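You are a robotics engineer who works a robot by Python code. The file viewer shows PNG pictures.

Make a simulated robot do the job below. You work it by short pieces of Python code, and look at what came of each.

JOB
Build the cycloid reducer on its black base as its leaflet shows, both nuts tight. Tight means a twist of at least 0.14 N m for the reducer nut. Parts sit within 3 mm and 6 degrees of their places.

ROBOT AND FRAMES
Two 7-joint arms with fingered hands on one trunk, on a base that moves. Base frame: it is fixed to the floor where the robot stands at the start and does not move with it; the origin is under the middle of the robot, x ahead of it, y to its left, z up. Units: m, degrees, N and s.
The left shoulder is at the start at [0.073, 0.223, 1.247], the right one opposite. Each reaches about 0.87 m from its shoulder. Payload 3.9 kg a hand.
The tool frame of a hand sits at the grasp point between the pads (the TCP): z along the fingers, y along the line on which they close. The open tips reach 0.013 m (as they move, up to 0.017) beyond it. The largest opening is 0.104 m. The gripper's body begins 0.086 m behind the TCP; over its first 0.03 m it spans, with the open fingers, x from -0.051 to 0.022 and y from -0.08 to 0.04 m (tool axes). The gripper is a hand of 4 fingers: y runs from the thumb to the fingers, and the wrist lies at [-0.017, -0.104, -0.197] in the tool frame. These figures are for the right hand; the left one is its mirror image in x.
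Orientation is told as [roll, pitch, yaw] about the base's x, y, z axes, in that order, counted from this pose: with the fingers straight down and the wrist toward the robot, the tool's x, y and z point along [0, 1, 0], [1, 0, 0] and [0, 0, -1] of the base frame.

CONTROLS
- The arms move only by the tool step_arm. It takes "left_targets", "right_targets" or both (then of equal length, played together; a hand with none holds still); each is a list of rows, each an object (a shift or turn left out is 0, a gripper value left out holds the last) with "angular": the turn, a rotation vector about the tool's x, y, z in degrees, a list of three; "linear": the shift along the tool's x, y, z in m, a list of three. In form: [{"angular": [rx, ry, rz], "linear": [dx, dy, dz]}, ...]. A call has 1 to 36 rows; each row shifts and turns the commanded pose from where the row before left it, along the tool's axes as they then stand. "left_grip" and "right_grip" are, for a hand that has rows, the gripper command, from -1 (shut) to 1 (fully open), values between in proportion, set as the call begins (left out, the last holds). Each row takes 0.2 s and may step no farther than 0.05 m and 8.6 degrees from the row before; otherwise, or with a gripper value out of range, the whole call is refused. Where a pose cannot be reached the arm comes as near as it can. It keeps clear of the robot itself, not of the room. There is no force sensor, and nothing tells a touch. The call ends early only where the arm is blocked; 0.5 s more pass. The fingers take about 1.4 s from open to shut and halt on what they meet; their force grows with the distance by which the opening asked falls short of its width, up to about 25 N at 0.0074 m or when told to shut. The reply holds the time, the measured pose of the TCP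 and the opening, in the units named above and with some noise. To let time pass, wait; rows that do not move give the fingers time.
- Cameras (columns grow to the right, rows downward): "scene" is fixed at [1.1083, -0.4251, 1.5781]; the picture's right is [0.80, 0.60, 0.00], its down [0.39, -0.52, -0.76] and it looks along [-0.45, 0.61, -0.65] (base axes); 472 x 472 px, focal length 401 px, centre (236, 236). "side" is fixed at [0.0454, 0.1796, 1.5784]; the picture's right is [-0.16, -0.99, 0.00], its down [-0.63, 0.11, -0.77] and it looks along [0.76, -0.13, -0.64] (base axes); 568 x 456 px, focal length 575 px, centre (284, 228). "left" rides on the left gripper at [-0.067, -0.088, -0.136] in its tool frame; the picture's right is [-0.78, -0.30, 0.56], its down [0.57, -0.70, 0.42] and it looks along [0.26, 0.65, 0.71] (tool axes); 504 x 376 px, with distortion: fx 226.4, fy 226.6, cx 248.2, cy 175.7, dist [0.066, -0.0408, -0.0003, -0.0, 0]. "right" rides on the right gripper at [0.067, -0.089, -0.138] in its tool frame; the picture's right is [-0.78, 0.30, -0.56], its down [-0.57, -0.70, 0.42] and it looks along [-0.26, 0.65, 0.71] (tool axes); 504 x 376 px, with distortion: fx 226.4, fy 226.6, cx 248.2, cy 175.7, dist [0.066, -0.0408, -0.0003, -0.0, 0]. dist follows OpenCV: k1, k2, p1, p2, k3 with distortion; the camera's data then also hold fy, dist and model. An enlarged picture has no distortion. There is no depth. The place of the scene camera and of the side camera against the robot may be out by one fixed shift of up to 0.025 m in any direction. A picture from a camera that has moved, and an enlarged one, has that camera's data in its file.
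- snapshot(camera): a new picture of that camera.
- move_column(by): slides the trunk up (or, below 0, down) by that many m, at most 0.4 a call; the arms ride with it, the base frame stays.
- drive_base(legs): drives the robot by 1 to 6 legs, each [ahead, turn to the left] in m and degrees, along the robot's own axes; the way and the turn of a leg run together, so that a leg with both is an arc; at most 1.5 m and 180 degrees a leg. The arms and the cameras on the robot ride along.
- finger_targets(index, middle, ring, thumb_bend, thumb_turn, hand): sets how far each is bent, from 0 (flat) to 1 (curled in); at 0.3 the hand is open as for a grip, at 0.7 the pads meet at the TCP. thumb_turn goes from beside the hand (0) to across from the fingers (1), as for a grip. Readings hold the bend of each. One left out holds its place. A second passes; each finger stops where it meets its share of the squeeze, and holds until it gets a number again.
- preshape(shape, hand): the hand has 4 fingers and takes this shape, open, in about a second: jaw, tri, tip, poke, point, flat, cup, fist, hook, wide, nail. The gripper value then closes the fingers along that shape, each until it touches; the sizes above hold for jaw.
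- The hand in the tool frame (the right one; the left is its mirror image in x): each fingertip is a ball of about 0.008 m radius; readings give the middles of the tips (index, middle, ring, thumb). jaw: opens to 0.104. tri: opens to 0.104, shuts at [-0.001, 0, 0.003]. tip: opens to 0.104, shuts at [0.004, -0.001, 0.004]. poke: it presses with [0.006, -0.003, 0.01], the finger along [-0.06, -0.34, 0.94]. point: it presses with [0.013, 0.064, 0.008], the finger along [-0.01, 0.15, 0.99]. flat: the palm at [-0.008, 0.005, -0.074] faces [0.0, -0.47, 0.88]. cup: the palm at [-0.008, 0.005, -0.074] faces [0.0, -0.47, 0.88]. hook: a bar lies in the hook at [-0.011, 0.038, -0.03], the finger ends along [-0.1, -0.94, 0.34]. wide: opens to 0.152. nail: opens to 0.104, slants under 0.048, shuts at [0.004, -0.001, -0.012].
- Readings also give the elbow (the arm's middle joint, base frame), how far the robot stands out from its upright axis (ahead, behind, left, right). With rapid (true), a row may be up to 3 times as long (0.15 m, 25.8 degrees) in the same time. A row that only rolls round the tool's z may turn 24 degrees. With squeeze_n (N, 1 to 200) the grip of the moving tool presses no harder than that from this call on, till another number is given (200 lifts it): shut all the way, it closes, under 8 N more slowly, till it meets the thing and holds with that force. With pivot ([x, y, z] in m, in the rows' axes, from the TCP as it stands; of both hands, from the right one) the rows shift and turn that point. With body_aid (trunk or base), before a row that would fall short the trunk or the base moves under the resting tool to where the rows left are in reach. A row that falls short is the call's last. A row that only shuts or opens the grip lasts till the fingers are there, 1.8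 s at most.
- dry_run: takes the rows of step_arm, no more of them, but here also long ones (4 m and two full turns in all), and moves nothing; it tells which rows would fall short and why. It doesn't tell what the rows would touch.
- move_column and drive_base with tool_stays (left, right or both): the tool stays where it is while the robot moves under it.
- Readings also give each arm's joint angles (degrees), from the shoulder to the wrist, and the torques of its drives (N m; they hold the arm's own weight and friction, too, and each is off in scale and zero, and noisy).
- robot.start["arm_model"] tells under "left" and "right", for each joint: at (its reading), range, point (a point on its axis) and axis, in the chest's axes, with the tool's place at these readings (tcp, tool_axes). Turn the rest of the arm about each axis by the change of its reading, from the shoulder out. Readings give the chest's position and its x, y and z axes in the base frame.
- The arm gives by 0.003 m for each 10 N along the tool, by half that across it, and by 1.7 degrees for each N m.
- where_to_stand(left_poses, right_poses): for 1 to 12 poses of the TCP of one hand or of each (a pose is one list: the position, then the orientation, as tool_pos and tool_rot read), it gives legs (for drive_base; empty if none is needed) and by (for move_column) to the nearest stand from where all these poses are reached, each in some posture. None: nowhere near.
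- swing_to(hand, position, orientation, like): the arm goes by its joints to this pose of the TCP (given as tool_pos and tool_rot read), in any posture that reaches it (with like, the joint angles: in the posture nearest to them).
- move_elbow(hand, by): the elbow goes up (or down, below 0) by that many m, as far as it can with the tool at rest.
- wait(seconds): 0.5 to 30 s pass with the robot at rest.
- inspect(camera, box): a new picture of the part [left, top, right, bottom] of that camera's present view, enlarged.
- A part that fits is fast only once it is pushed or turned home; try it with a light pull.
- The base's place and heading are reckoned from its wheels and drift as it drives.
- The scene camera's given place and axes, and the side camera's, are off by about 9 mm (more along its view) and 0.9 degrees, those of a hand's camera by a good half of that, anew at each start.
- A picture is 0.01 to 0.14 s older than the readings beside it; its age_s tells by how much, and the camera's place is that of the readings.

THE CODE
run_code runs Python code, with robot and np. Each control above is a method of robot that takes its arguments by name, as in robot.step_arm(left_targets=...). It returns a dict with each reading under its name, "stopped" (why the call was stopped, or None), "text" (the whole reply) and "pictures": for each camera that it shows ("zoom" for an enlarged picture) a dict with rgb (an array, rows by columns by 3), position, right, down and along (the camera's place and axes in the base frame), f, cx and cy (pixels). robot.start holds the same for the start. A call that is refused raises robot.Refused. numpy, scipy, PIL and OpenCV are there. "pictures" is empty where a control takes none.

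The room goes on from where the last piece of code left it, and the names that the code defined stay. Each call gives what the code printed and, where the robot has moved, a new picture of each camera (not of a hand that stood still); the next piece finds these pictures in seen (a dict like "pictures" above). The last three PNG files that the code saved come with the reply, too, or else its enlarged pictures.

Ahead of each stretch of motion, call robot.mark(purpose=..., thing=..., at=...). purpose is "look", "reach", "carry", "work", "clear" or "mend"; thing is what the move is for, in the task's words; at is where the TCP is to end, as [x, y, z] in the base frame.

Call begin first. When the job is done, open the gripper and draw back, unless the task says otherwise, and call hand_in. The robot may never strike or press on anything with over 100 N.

Request:
begin()

```text
The code runs in /workdir/runs/start0.
time: 0.0
left_tool_pos: [0.4694, 0.3501, 1.1959]
left_tool_rot: [0.0, 0.1, 0.0]
left_width: 0.1038
left_shape: jaw
left_bend: [0.3, 0.3, 0.3, 0.3, 0.98]
left_fingertips: [[-0.0121, 0.0584, 0.0029], [0.0108, 0.0602, 0.0037], [0.0348, 0.0603, -0.0005], [-0.0003, -0.0599, 0.0012]]
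left_joint angles: [8.4, 71.7, 22.7, 133.8, 72.2, -96.5, 36.9]
left_joint torques: [10.27, 12.37, 7.43, 0.06, -1.32, 0.49, 0.04]
left_elbow: [0.1223, 0.497, 1.1749]
right_tool_pos: [0.4596, -0.1428, 1.1875]
right_tool_rot: [0.0, 0.0, 0.0]
right_width: 0.1033
right_shape: jaw
right_bend: [0.3, 0.3, 0.3, 0.3, 0.98]
right_fingertips: [[0.0123, 0.0591, 0.0028], [-0.011, 0.0596, 0.0042], [-0.0355, 0.0588, 0.0003], [-0.0001, -0.0607, 0.002]]
right_joint angles: [62.9, 76.8, -30.2, 125.0, -104.7, 93.6, -121.7]
right_joint torques: [15.27, 4.48, 10.06, -3.47, -0.04, -0.23, 0.09]
right_elbow: [0.2428, -0.4648, 1.2816]
trunk travel left (down, up): [-0.7, 0.24]
robot x, y, heading: [0.0035, 0.0002, -0.1]
stands out: [0.548, 0.243, 0.577, 0.538]
chest position: [-0.0007, -0.0005, 1.2474]
chest axes: [[1.0, 0.0, -0.0002], [0.0, 1.0, 0.0], [0.0002, 0.0, 1.0]]
at 0 s; pictures: scene, right, left, side
```

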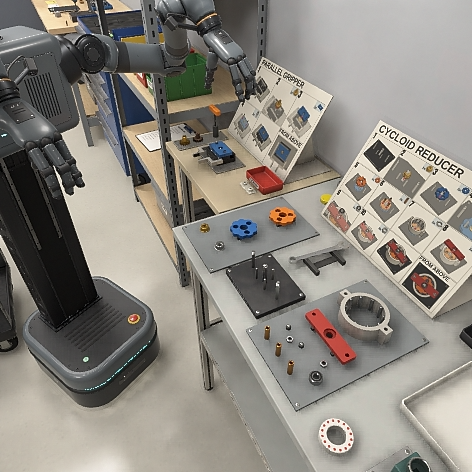

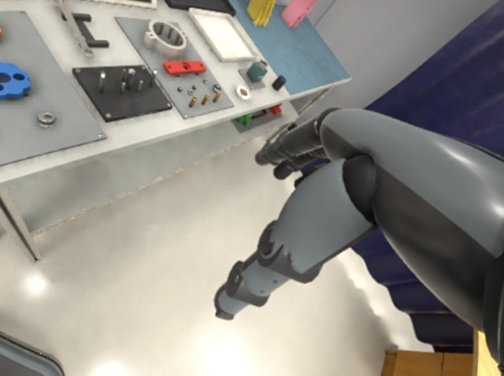

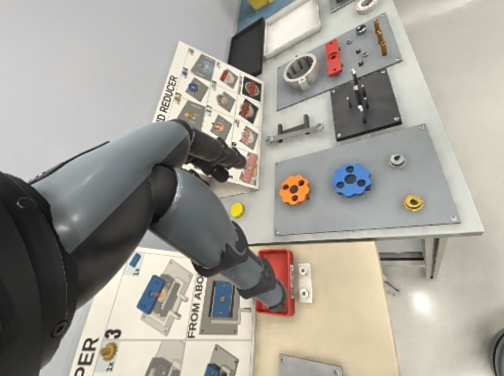

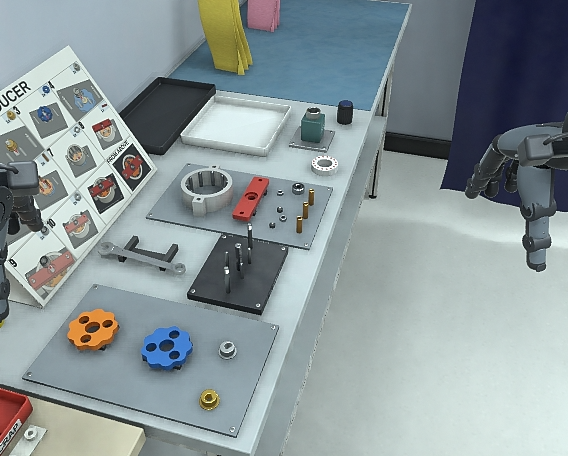

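```python
import json
print(robot.start.keys())
print(robot.start['arm_model'])
for k,p in robot.start['pictures'].items():
    print(k,{a:(b if a!='rgb' else b.shape) for a,b in p.items()})
r=robot.inspect(camera='scene',box=[315,115,472,320])
print(r['text'])
print(r['pictures']['zoom']['rgb'].shape)
```

```text
dict_keys(['stopped', 'text', 'time', 'left_tool_pos', 'left_tool_rot', 'left_width', 'left_shape', 'left_bend', 'left_fingertips', 'left_joint angles', 'left_joint torques', 'left_elbow', 'right_tool_pos', 'right_tool_rot', 'right_width', 'right_shape', 'right_bend', 'right_fingertips', 'right_joint angles', 'right_joint torques', 'right_elbow', 'trunk travel left (down, up)', 'robot x, y, heading', 'stands out', 'chest position', 'chest axes', 'pictures', 'arm_model'])
{'left': {'at': [8.38, 71.71, 22.71, 133.82, 72.22, -96.46, 36.91], 'range': [[-66.0, 170.0], [-23.0, 147.0], [-147.0, 147.0], [2.0, 144.0], [-164.0, 164.0], [-115.0, 115.0], [-172.0, 172.0]], 'point': [[0.0698, 0.1535, 0.0001], [0.0728, 0.2229, 0.0003], [0.0801, 0.3051, -0.0264], [0.1231, 0.4994, -0.0741], [0.2046, 0.4564, -0.0086], [0.3655, 0.3673, 0.1453], [0.3986, 0.3673, 0.1014]], 'axis': [[0.0, -0.9553, -0.2956], [0.9893, -0.0431, 0.1393], [-0.0846, -0.9477, 0.3079], [0.4915, -0.3085, -0.8144], [-0.5668, 0.5968, -0.568], [-0.4796, -0.7996, -0.3615], [-0.6019, 0.0, 0.7986]], 'slides': [False, False, False, False, False, False, False], 'tcp': [0.47, 0.3505, -0.0512], 'tool_axes': [[0.0001, 1.0, 0.0], [1.0, -0.0001, 0.0001], [0.0001, 0.0, -1.0]]}, 'right': {'at': [62.9, 76.76, -30.2, 125.01, -104.7, 93.63, -121.66], 'range': [[-66.0, 170.0], [-23.0, 147.0], [-147.0, 147.0], [2.0, 144.0], [-164.0, 164.0], [-115.0, 115.0], [-172.0, 172.0]], 'point': [[0.0698, -0.1536, 0.0001], [0.0881, -0.2198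, 0.0108], [0.1272, -0.2972, 0.0137], [0.2417, -0.4655, 0.0347], [0.3075, -0.3875, 0.0836], [0.3537, -0.1583, 0.1369], [0.3868, -0.1583, 0.093]], 'axis': [[0.0, -0.9554, 0.2955], [-0.4555, -0.263, -0.8505], [0.4508, -0.892, 0.0344], [-0.4344, -0.1855, 0.8814], [0.38, 0.8495, 0.3661], [-0.6797, 0.5249, -0.5123], [0.602, 0.0002, -0.7985]], 'slides': [False, False, False, False, False, False, False], 'tcp': [0.4582, -0.1415, -0.0596], 'tool_axes': [[-0.0002, 1.0, 0.0001], [1.0, 0.0002, 0.0003], [0.0003, 0.0001, -1.0]]}}
scene {'position': array([ 1.1083, -0.4251,  1.5781]), 'right': array([0.8021, 0.5972, 0.    ]), 'down': array([ 0.3895, -0.5231, -0.758 ]), 'along': array([-0.4527,  0.608 , -0.6522]), 'f': 401.0, 'cx': 236.0, 'cy': 236.0, 'age_s': 0.104, 'rgb': (472, 472, 3)}
right {'position': array([ 0.3688, -0.0746,  1.3239]), 'right': array([ 0.2964, -0.7751,  0.5581]), 'down': array([-0.7017, -0.5731, -0.4233]), 'along': array([ 0.6479, -0.2661, -0.7137]), 'f': 226.4, 'cx': 248.2, 'cy': 175.7, 'fy': 226.6, 'dist': array([ 0.066 , -0.0408, -0.0003, -0.    ,  0.    ]), 'model': 'radial', 'age_s': 0.094, 'rgb': (376, 504, 3)}
left {'position': array([0.3821, 0.2836, 1.3315]), 'right': array([-0.2973, -0.7756, -0.5569]), 'down': array([-0.7011,  0.5731, -0.424 ]), 'along': array([ 0.6481,  0.2644, -0.7142]), 'f': 226.4, 'cx': 248.2, 'cy': 175.7, 'fy': 226.6, 'dist': array([ 0.066 , -0.0408, -0.0003, -0.    ,  0.    ]), 'model': 'radial', 'age_s': 0.108, 'rgb': (376, 504, 3)}
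side {'position': array([0.0454, 0.1796, 1.5784]), 'right': array([-0.1643, -0.9864,  0.    ]), 'down': array([-0.6337,  0.1056, -0.7664]), 'along': array([ 0.756 , -0.126 , -0.6424]), 'f': 574.6, 'cx': 284.0, 'cy': 228.0, 'age_s': 0.105, 'rgb': (456, 568, 3)}
2.30 times; it has an f, cx and cy of its own
(472, 472, 3)
at 0 s; pictures: 002_zoom.png
```

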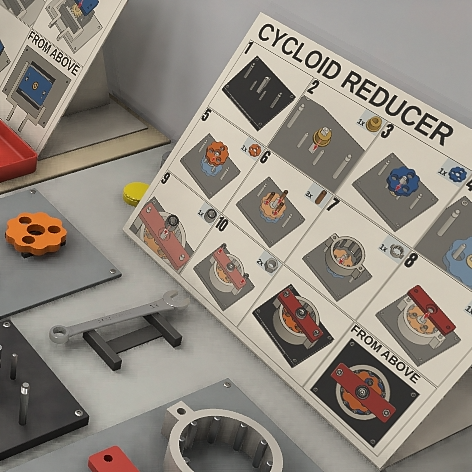

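```python
from PIL import Image
import cv2
def zoom(cam,box,name=None,scale=2):
    r=robot.inspect(camera=cam,box=box)
    p=r['pictures']['zoom']
    if name:
        im=Image.fromarray(p['rgb'])
        im=im.resize((int(im.width*scale),int(im.height*scale)),Image.LANCZOS)
        im.save(name)
    return p
z1=zoom('scene',[355,130,435,210],'a.png')
z2=zoom('scene',[392,150,472,230],'b.png')
z3=zoom('scene',[320,180,400,260],'c.png')
```

```text
at 0 s; pictures: a.png, b.png, c.png
```

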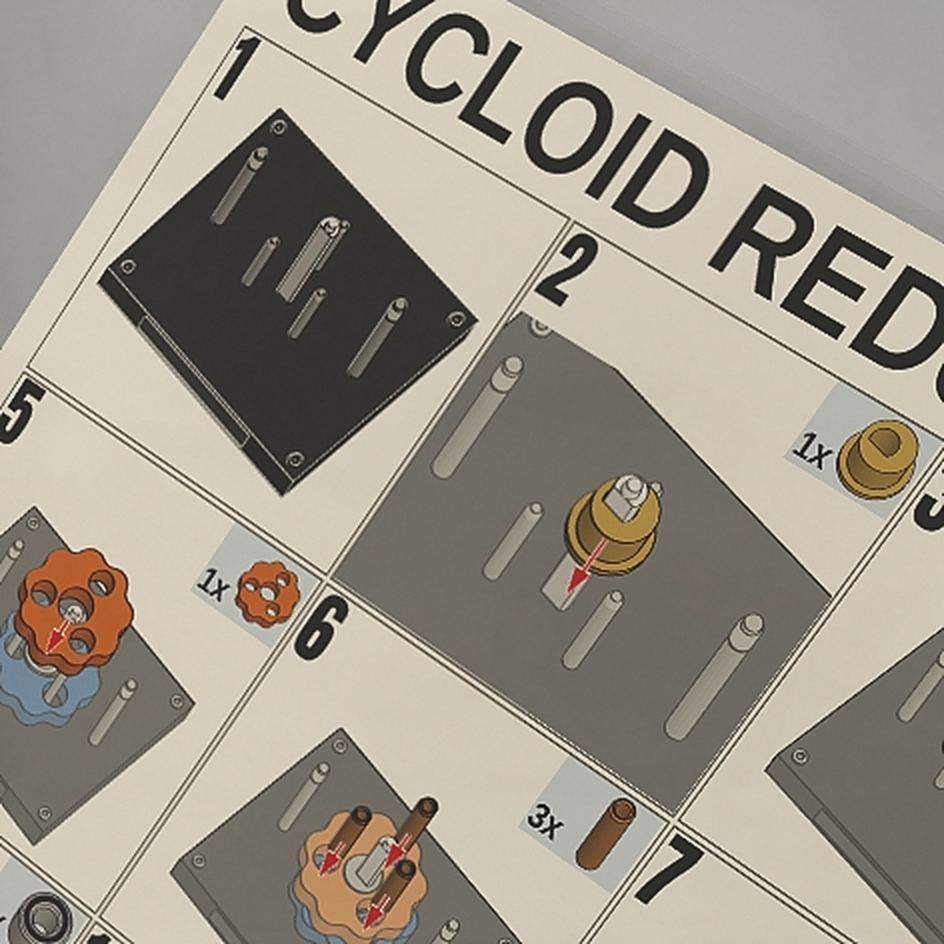

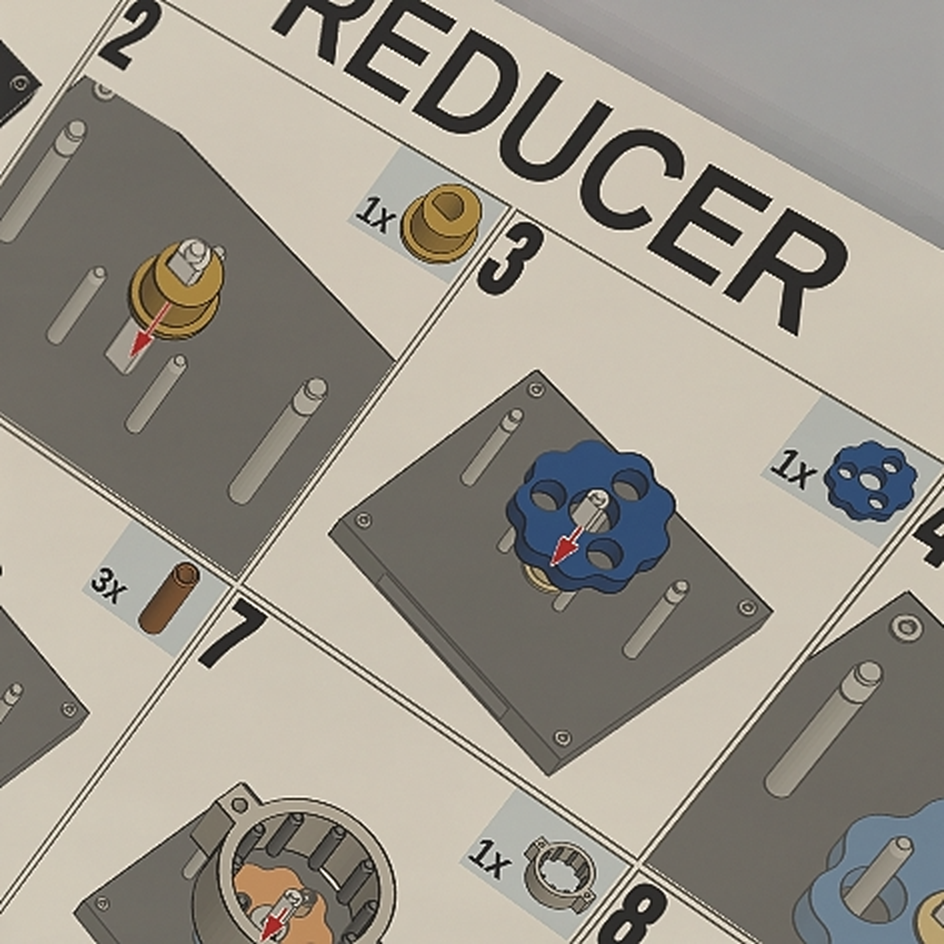

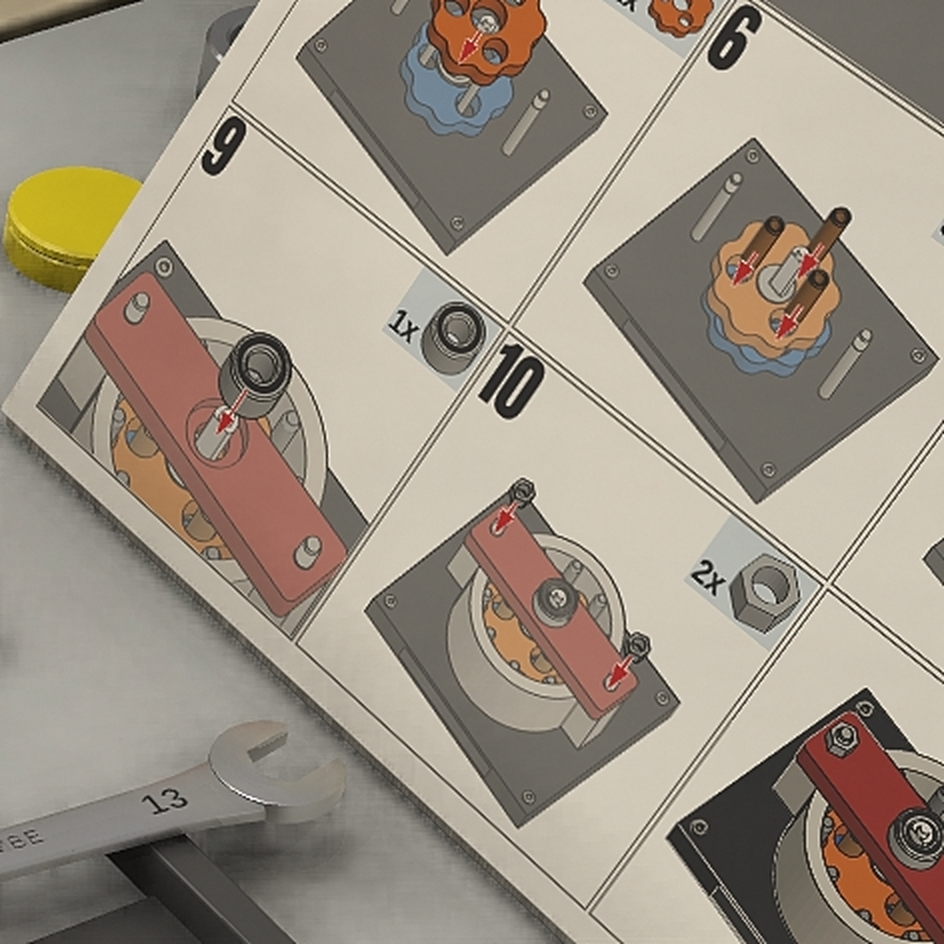

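```python
z1=zoom('scene',[392,195,472,275],'a.png')
z2=zoom('scene',[375,235,455,315],'b.png')
z3=zoom('side',[10,50,130,170],'c.png')
```

```text
at 0 s; pictures: a.png, b.png, c.png
```

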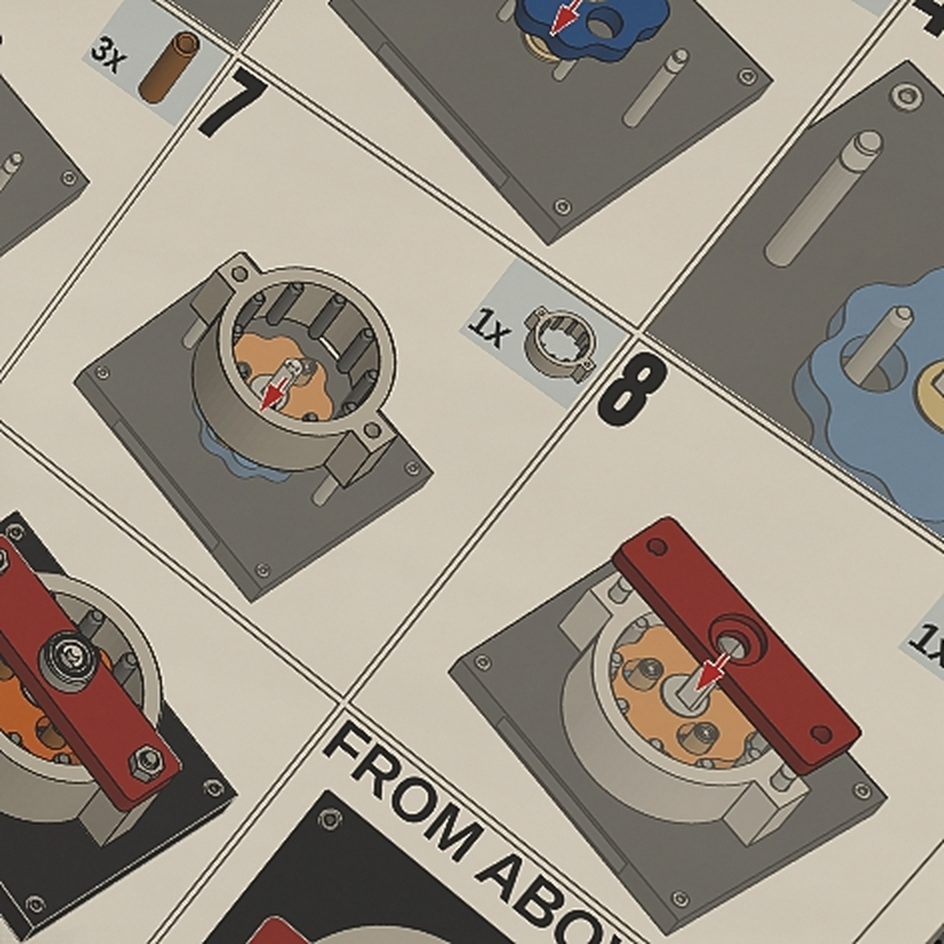

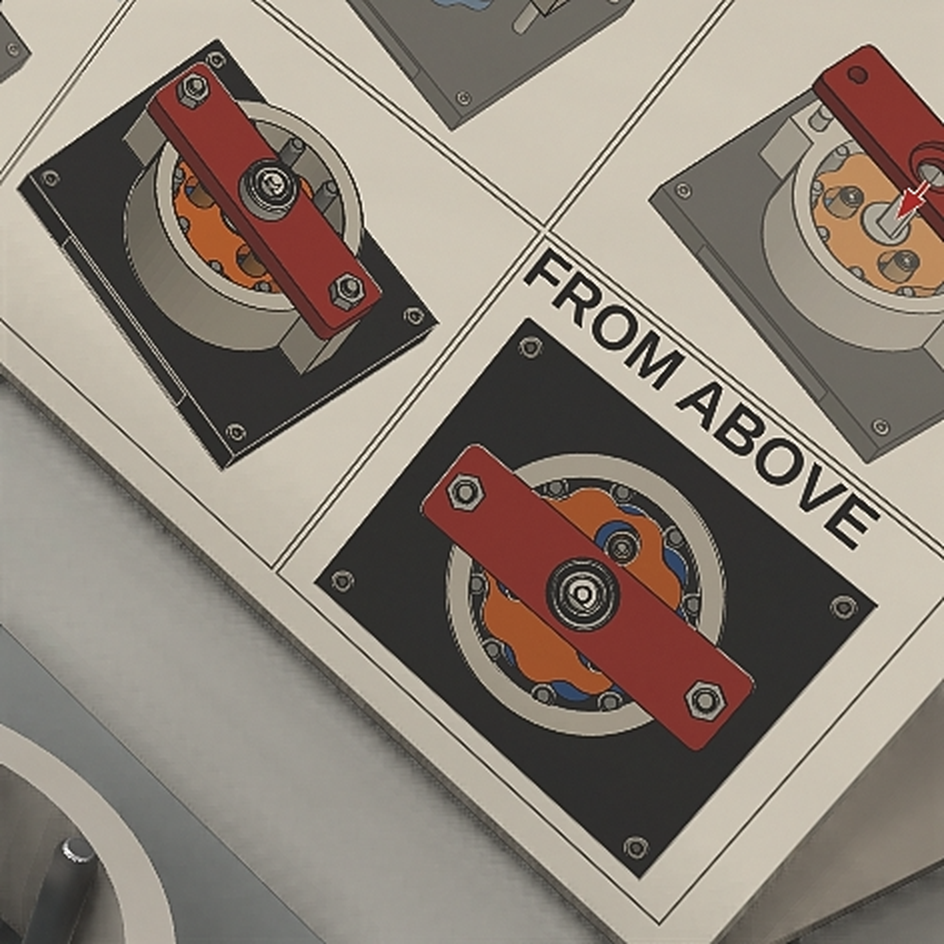

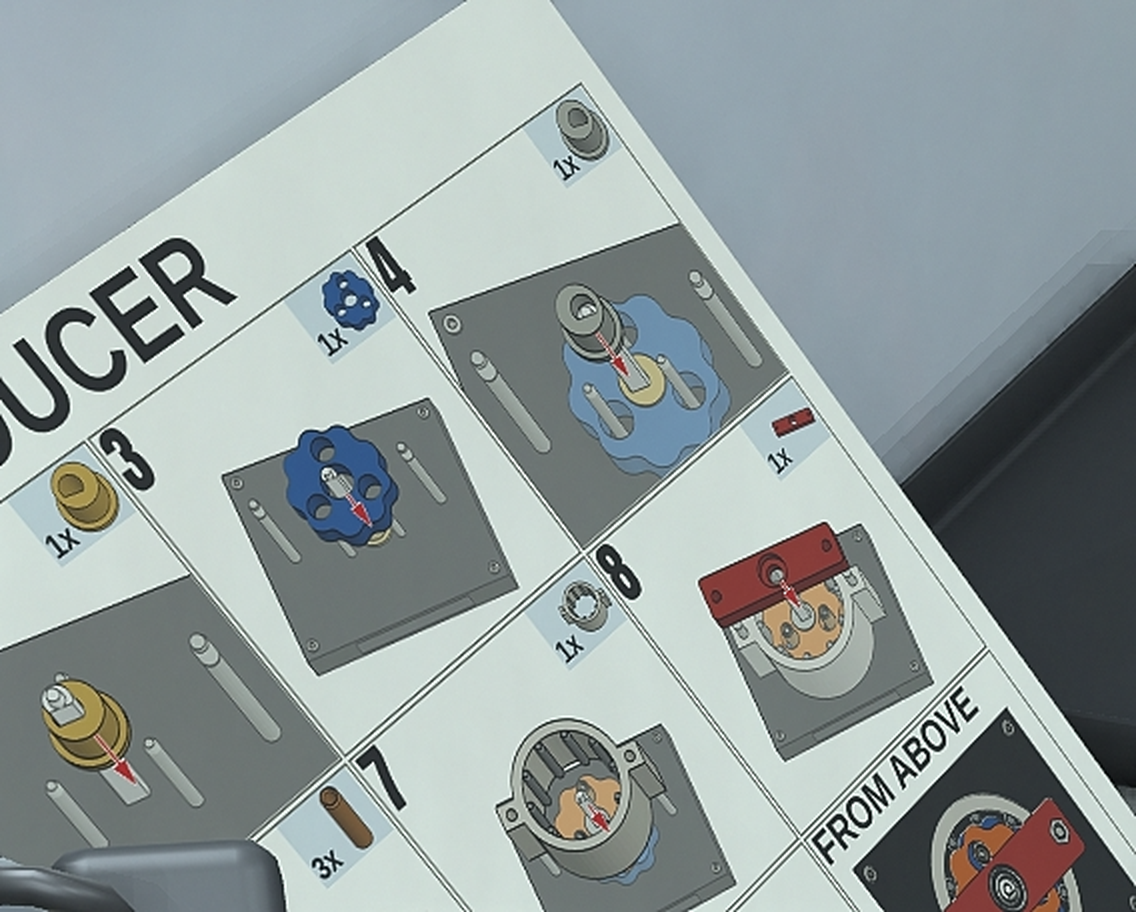

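```python
z1=zoom('scene',[222,245,307,330],'a.png')
z2=zoom('scene',[255,305,345,395],'b.png')
z3=zoom('scene',[190,195,300,275],'c.png')
```

```text
at 0 s; pictures: a.png, b.png, c.png
```

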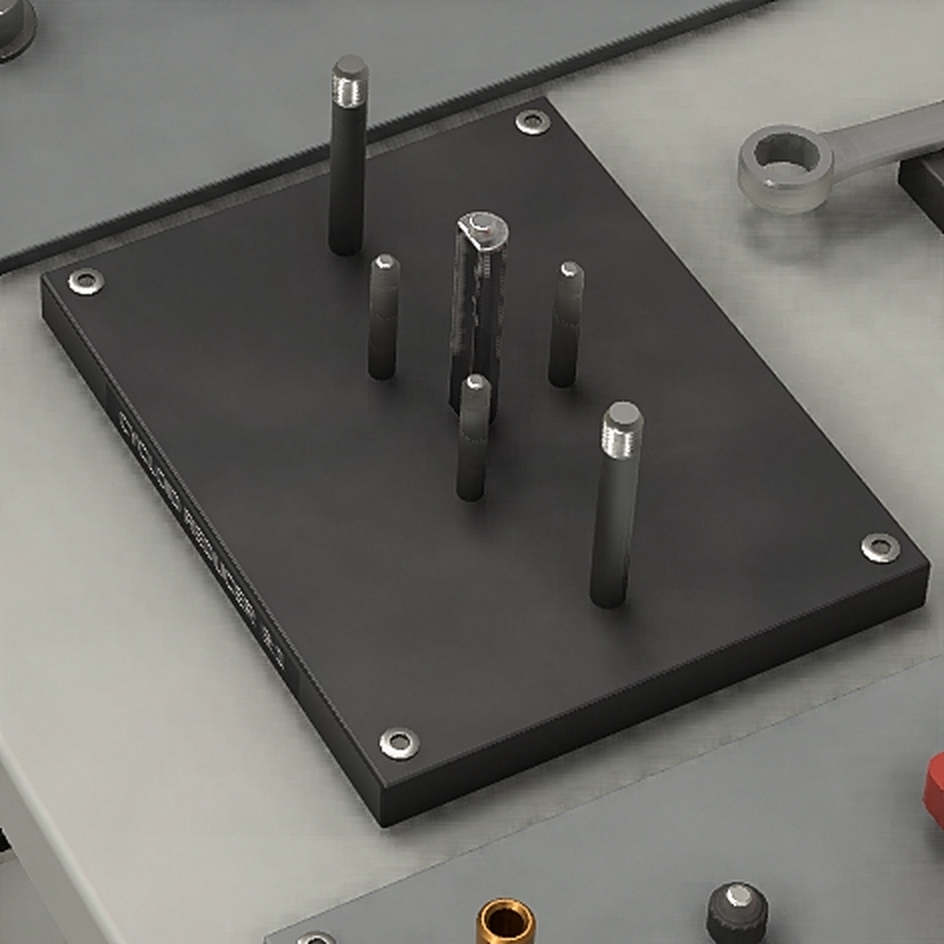

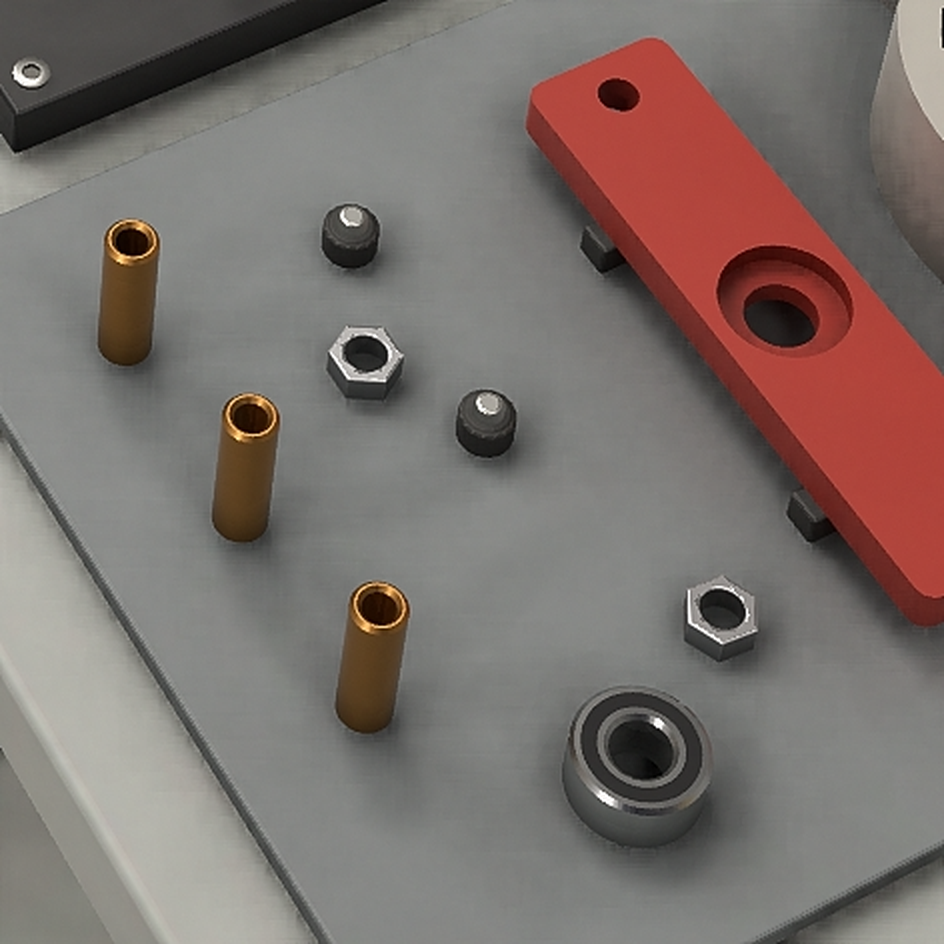

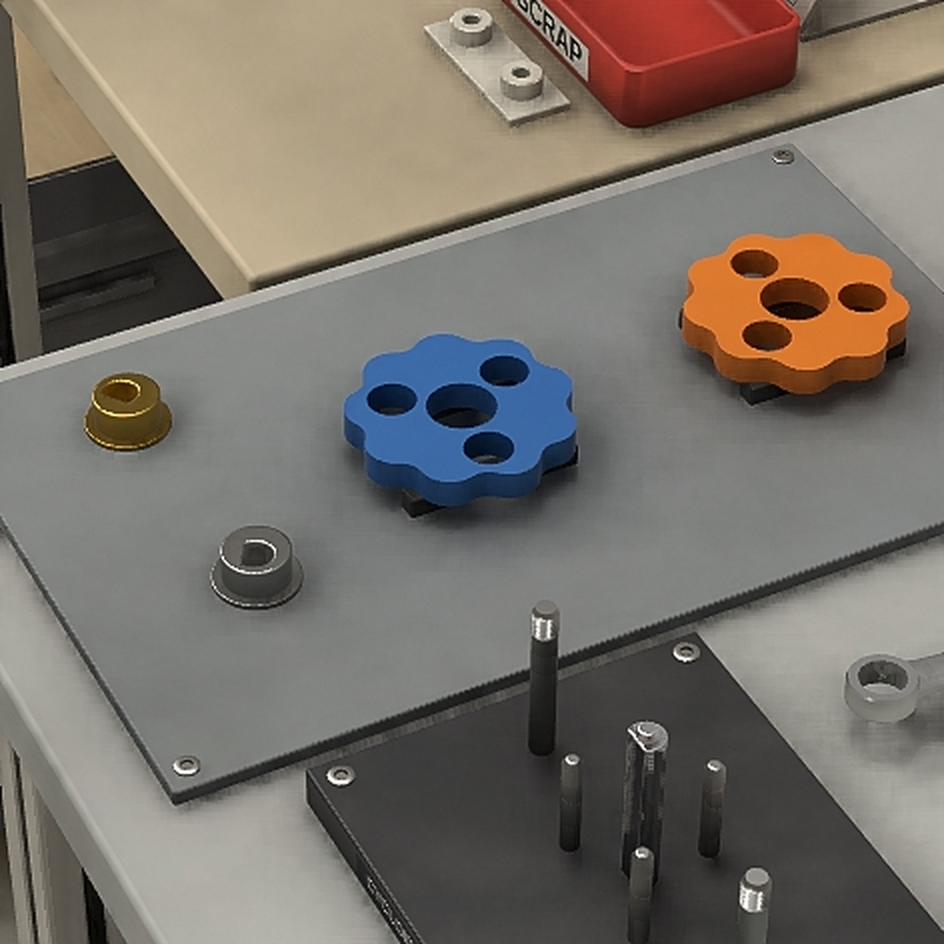

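```python
z1=zoom('side',[185,215,295,320],'a.png')
z2=zoom('side',[225,160,325,250],'b.png')
z3=zoom('side',[135,315,250,420],'c.png')
```

```text
at 0 s; pictures: a.png, b.png, c.png
```

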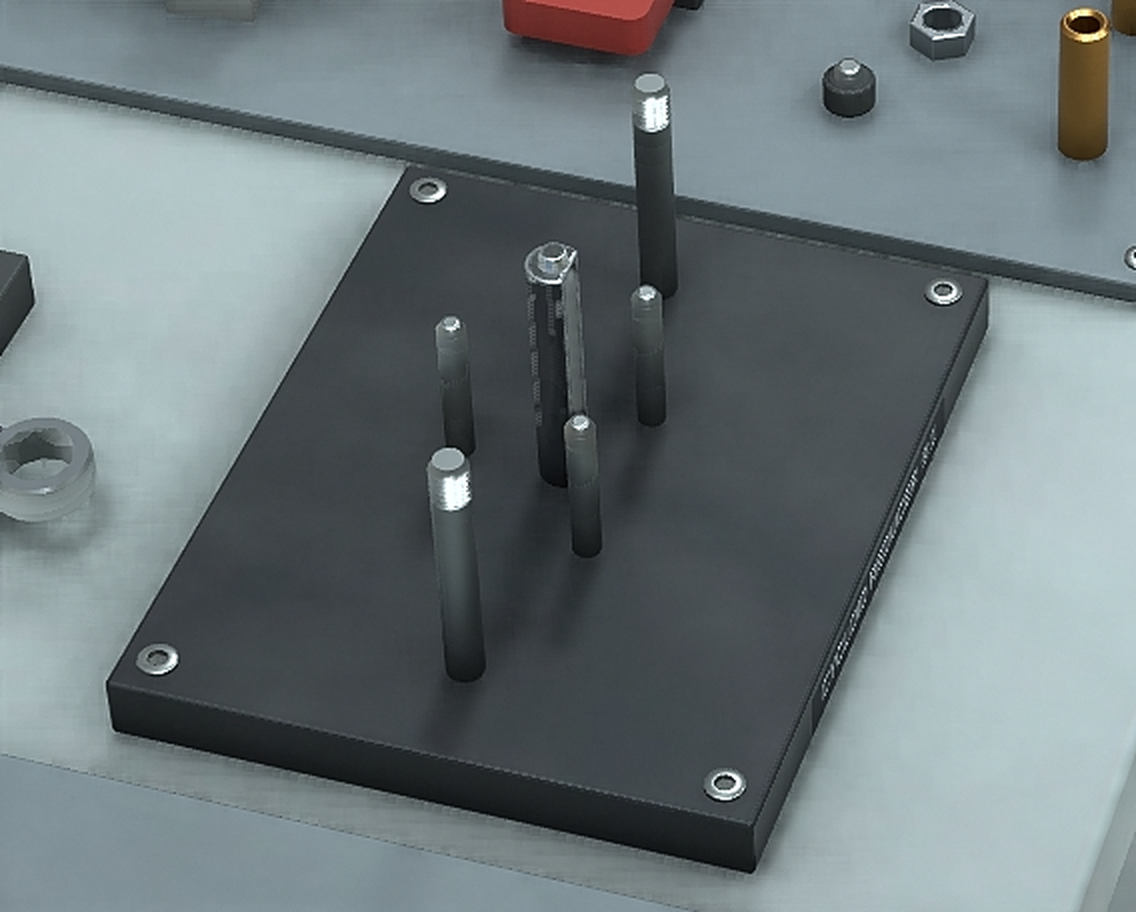

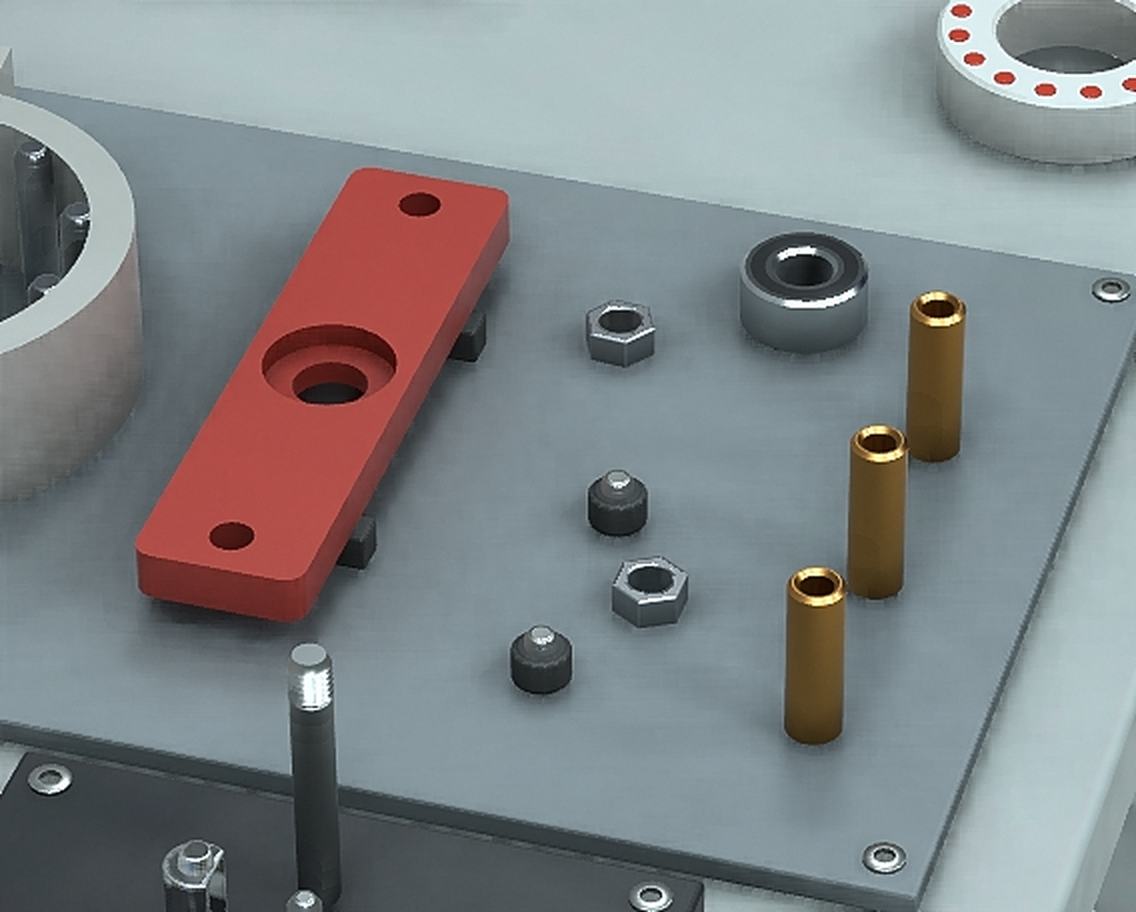

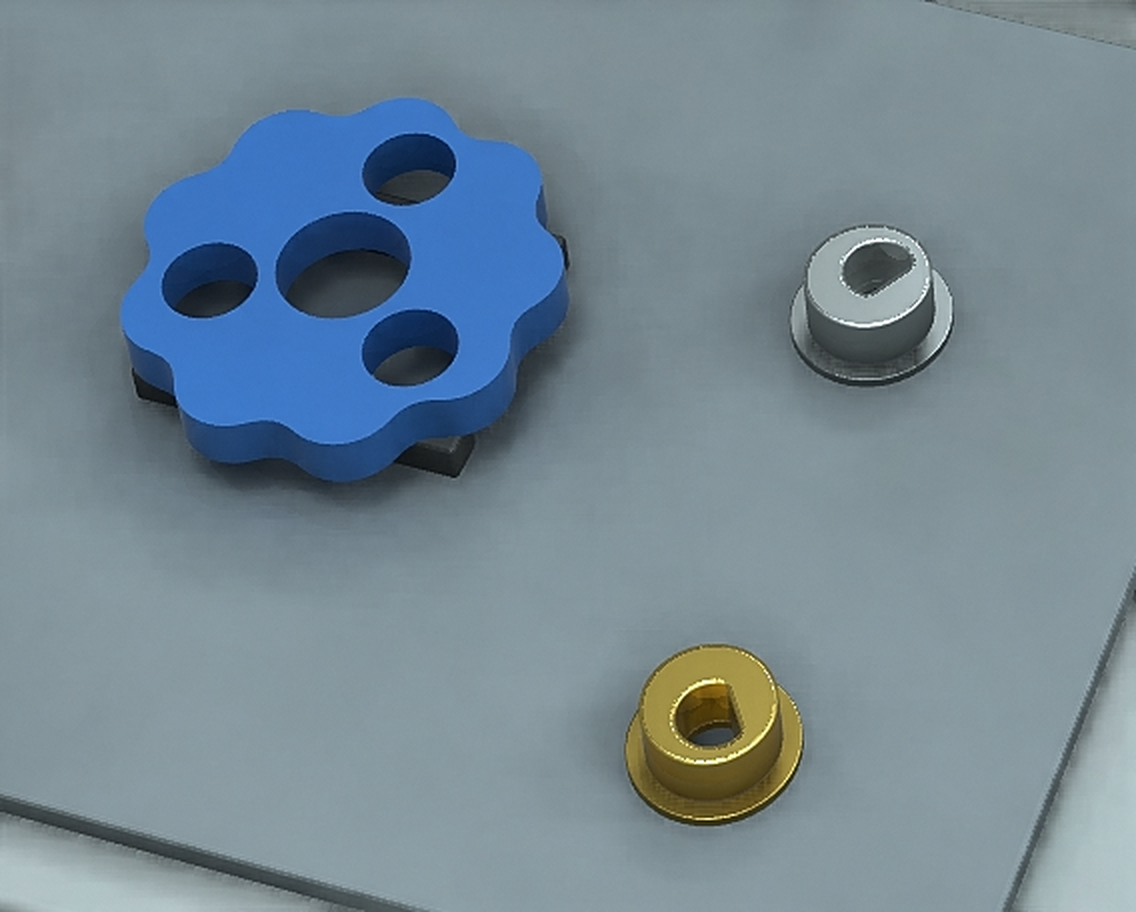

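```python
import time, os, sys
print(os.getcwd(), os.cpu_count())
t=time.time()
p=zoom('scene',[220,240,299,319])
print(time.time()-t,{a:(b if a!='rgb' else b.shape) for a,b in p.items()})
p=zoom('side',[190,220,285,296])
print(time.time()-t,{a:(b if a!='rgb' else b.shape) for a,b in p.items()})
p=zoom('left',[320,70,404,133])
print(time.time()-t,{a:(b if a!='rgb' else b.shape) for a,b in p.items()})
print([m for m in dir(robot) if not m.startswith('_')])
import scipy; print(scipy.__version__,cv2.__version__,sys.version)
```

```text
/workdir/runs/start0 2
0.8011910915374756 {'position': array([ 1.1083, -0.4251,  1.5781]), 'right': array([0.8021, 0.5972, 0.    ]), 'down': array([ 0.3895, -0.5231, -0.758 ]), 'along': array([-0.4527,  0.608 , -0.6522]), 'f': 2396.1, 'cx': 95.6, 'cy': -23.9, 'age_s': 0.104, 'rgb': (472, 472, 3)}
1.6288692951202393 {'position': array([0.0454, 0.1796, 1.5784]), 'right': array([-0.1643, -0.9864,  0.    ]), 'down': array([-0.6337,  0.1056, -0.7664]), 'along': array([ 0.756 , -0.126 , -0.6424]), 'f': 3435.3, 'cx': 562.0, 'cy': 48.6, 'age_s': 0.105, 'rgb': (456, 568, 3)}
2.2559454441070557 {'position': array([0.3821, 0.2836, 1.3315]), 'right': array([-0.2973, -0.7756, -0.5569]), 'down': array([-0.7011,  0.5731, -0.424 ]), 'along': array([ 0.6481,  0.2644, -0.7142]), 'f': 1370.6, 'cx': -422.9, 'cy': 628.7, 'age_s': 0.108, 'rgb': (376, 504, 3)}
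['Refused', 'start']
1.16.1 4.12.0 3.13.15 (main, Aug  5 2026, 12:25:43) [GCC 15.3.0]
at 0 s; pictures: 015_zoom.png, 016_zoom.png, 017_zoom.png
```

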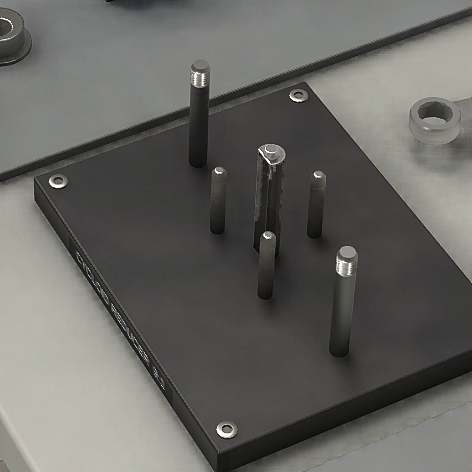

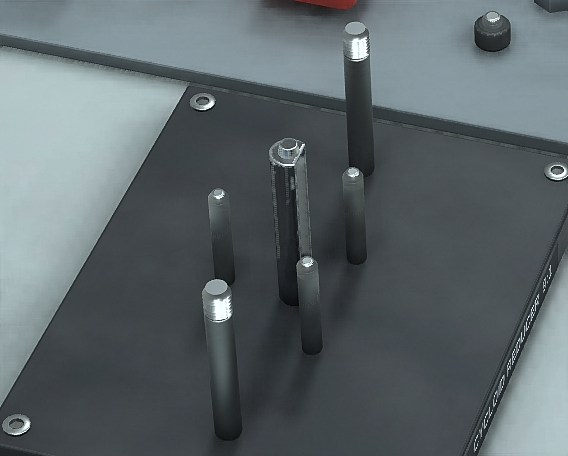

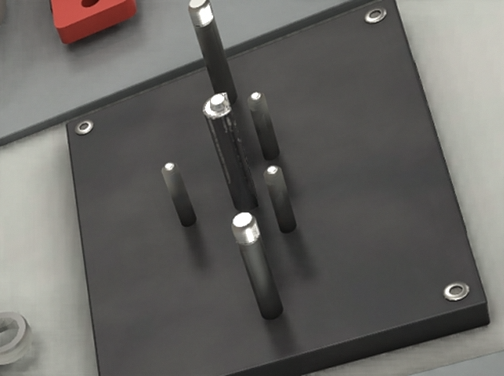

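```python
lib = r'''
import numpy as np, cv2, pickle, time
from PIL import Image, ImageDraw
from scipy.spatial.transform import Rotation as Ro
from scipy.optimize import least_squares
np.set_printoptions(precision=4,suppress=True,linewidth=160)
R0=np.array([[0,1,0],[1,0,0],[0,0,-1.]]).T
def rpy2R(rpy): return Ro.from_euler('xyz',rpy,degrees=True).as_matrix()@R0
def R2rpy(R): return Ro.from_matrix(R@R0.T).as_euler('xyz',degrees=True)
def rv(v): return Ro.from_rotvec(np.asarray(v,float)).as_matrix()
def rvd(v): return Ro.from_rotvec(np.radians(np.asarray(v,float))).as_matrix()
def Rz(a): return rvd([0,0,a])
def orth(R):
    u,s,vt=np.linalg.svd(R); return u@vt
def unit(v):
    v=np.asarray(v,float); return v/np.linalg.norm(v)
class Cam:
    def __init__(s,pos,R,f,cx,cy,img=None,fy=None):
        s.pos=np.array(pos,float); s.R=np.array(R,float); s.f=f; s.fy=fy or f; s.cx=cx; s.cy=cy; s.img=img
    @staticmethod
    def of(p):
        return Cam(p['position'],orth(np.array([p['right'],p['down'],p['along']])),p['f'],p['cx'],p['cy'],p['rgb'],p.get('fy'))
    def proj(s,P):
        q=(np.asarray(P,float)-s.pos)@s.R.T
        return np.stack([s.cx+s.f*q[...,0]/q[...,2],s.cy+s.fy*q[...,1]/q[...,2]],-1)
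    def ray(s,uv):
        uv=np.asarray(uv,float)
        d=np.stack([(uv[...,0]-s.cx)/s.f,(uv[...,1]-s.cy)/s.fy,np.ones(uv.shape[:-1])],-1)@s.R
        return d/np.linalg.norm(d,axis=-1,keepdims=True)
    def onz(s,uv,z):
        d=s.ray(uv); return s.pos+d*((z-s.pos[2])/d[...,2])[...,None]
    def moved(s,dp,dr):
        return Cam(s.pos+dp,s.R@rv(dr).T,s.f,s.cx,s.cy,s.img,s.fy)
    def at(s,pos,R):
        return Cam(pos,R,s.f,s.cx,s.cy,s.img,s.fy)
def tri(obs):
    A=np.zeros((3,3));b=np.zeros(3)
    for c,uv in obs:
        d=c.ray(np.array(uv,float)); M=np.eye(3)-np.outer(d,d); A+=M; b+=M@c.pos
    P=np.linalg.solve(A,b)
    e=[np.linalg.norm(np.cross(P-c.pos,c.ray(np.array(uv,float)))) for c,uv in obs]
    return P,np.array(e)
def crop(c,box,scale):
    # new Cam whose picture is the box of c's picture, scaled (continuous pixel coords)
    x0,y0,x1,y1=box; W=int(round((x1-x0)*scale)); H=int(round((y1-y0)*scale))
    M=np.array([[scale,0,(0.5-x0)*scale-0.5],[0,scale,(0.5-y0)*scale-0.5]])
    im=cv2.warpAffine(c.img,M,(W,H),flags=cv2.INTER_CUBIC if scale>=1 else cv2.INTER_AREA)
    return Cam(c.pos,c.R,c.f*scale,(c.cx-x0)*scale,(c.cy-y0)*scale,im,c.fy*scale)
def around(c,P,half,px=900):
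    u,v=c.proj(P); d=(np.asarray(P)-c.pos)@c.R[2]; h=half*c.f/d
    return crop(c,(u-h,v-h,u+h,v+h),px/(2*h))
def save(img,name): Image.fromarray(np.ascontiguousarray(img)).save(name)
def hcat(ims):
    H=max(i.shape[0] for i in ims)
    return np.hstack([np.pad(i,((0,H-i.shape[0]),(0,4),(0,0))) for i in ims])
def vcat(ims):
    W=max(i.shape[1] for i in ims)
    return np.vstack([np.pad(i,((0,4),(0,W-i.shape[1]),(0,0))) for i in ims])
def draw(c,curves,col=(0,255,0),img=None,th=1,closed=False):
    im=(c.img if img is None else img).copy()
    for P in curves:
        P=np.asarray(P,float)
        if P.ndim==1:
            u,v=c.proj(P)-0.5
            for a,b in (((u-5,v),(u+5,v)),((u,v-5),(u,v+5))):
                cv2.line(im,tuple(int(round(x*16)) for x in a),tuple(int(round(x*16)) for x in b),col,th,cv2.LINE_AA,4)
        else:
            uv=np.round((c.proj(P)-0.5)*16).astype(np.int32)
            cv2.polylines(im,[uv],closed,col,th,cv2.LINE_AA,4)
    return im
def circ(C,r,n=48,R=None):
    t=np.linspace(0,2*np.pi,n+1); p=np.stack([r*np.cos(t),r*np.sin(t),0*t],1)
    if R is not None: p=p@R.T
    return p+np.asarray(C,float)
def gridimg(im,step=100,x0=0,y0=0,sc=1):
    im=im.copy();H,W=im.shape[:2]
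    for x in range(int(np.ceil(x0/step))*step,int(x0+W/sc)+1,step):
        X=int((x-x0)*sc); cv2.line(im,(X,0),(X,8),(255,255,0),1); cv2.putText(im,str(x),(X+2,20),0,0.4,(255,255,0),1)
    for y in range(int(np.ceil(y0/step))*step,int(y0+H/sc)+1,step):
        Y=int((y-y0)*sc); cv2.line(im,(0,Y),(8,Y),(255,255,0),1); cv2.putText(im,str(y),(10,Y+4),0,0.4,(255,255,0),1)
    return im
def topview(c,z,ctr,half,px=900,ang=0):
    # rectified view of the plane z: picture right = +x turned by ang, picture up = +y
    s=2*half/px; g=(np.arange(px)+0.5)*s-half
    X,Y=np.meshgrid(g,-g); P=np.stack([X,Y,0*X],-1)@Rz(ang).T+np.array([ctr[0],ctr[1],z])
    uv=(c.proj(P)-0.5).astype(np.float32)
    return cv2.remap(c.img,uv[...,0],uv[...,1],cv2.INTER_CUBIC)
SIZE={'scene':(472,472),'side':(568,456),'left':(504,376),'right':(504,376)}
'''
open('lib.py','w').write(lib); exec(lib)
F0={'scene':401.0,'side':574.6}
def mosaic(cam,box,k=6):
    W,H=SIZE[cam]; w=int(np.ceil(W/k)); h=int(np.ceil(H/k))
    x0,y0,x1,y1=box
    nx=max(1,int(np.ceil((x1-x0-4)/(w-4)))); ny=max(1,int(np.ceil((y1-y0-4)/(h-4))))
    xs=np.linspace(x0,max(x0,x1-w),nx).round().astype(int); ys=np.linspace(y0,max(y0,y1-h),ny).round().astype(int)
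    ps=[robot.inspect(camera=cam,box=[int(x),int(y),int(x+w),int(y+h)])['pictures']['zoom'] for y in ys for x in xs]
    c0=Cam.of(ps[0]); f=c0.f
    cs=[Cam.of(p) for p in ps]
    cx=max(c.cx*f/c.f for c in cs); cy=max(c.cy*f/c.f for c in cs)
    Wm=int(max((W-c.cx)*f/c.f for c in cs)+cx); Hm=int(max((H-c.cy)*f/c.f for c in cs)+cy)
    acc=np.zeros((Hm,Wm,3));ws=np.zeros((Hm,Wm))
    for c in cs:
        s=f/c.f
        M=np.array([[s,0,(0.5-c.cx)*s+cx-0.5],[0,s,(0.5-c.cy)*s+cy-0.5]])
        wx=np.minimum(np.arange(W)+.5,W-np.arange(W)-.5);wy=np.minimum(np.arange(H)+.5,H-np.arange(H)-.5)
        wt=np.minimum(np.minimum(wx[None],wy[:,None]),12).astype(np.float32)
        a=cv2.warpAffine(c.img.astype(np.float32),M,(Wm,Hm),flags=cv2.INTER_CUBIC,borderMode=cv2.BORDER_REPLICATE)
        wv=cv2.warpAffine(wt,M,(Wm,Hm))
        acc+=a*wv[...,None]; ws+=wv
    im=np.clip(acc/np.maximum(ws,1e-6)[...,None],0,255).astype(np.uint8)
    return Cam(c0.pos,c0.R,f,cx,cy,im)
M0={}
M0['scene']=mosaic('scene',[170,190,440,420])
M0['side']=mosaic('side',[15,150,350,445])
pickle.dump({k:v.__dict__ for k,v in M0.items()},open('M0.pk','wb'))
for k in M0: print(k,M0[k].img.shape,M0[k].f,M0[k].cx,M0[k].cy); save(gridimg(M0[k].img),k+'.png')
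```

```text
scene (1374, 1613, 3) 2396.1 394.3 274.8
side (1765, 2002, 3) 3435.3 1608.3 467.20000000000005
at 0 s; pictures: scene.png
```

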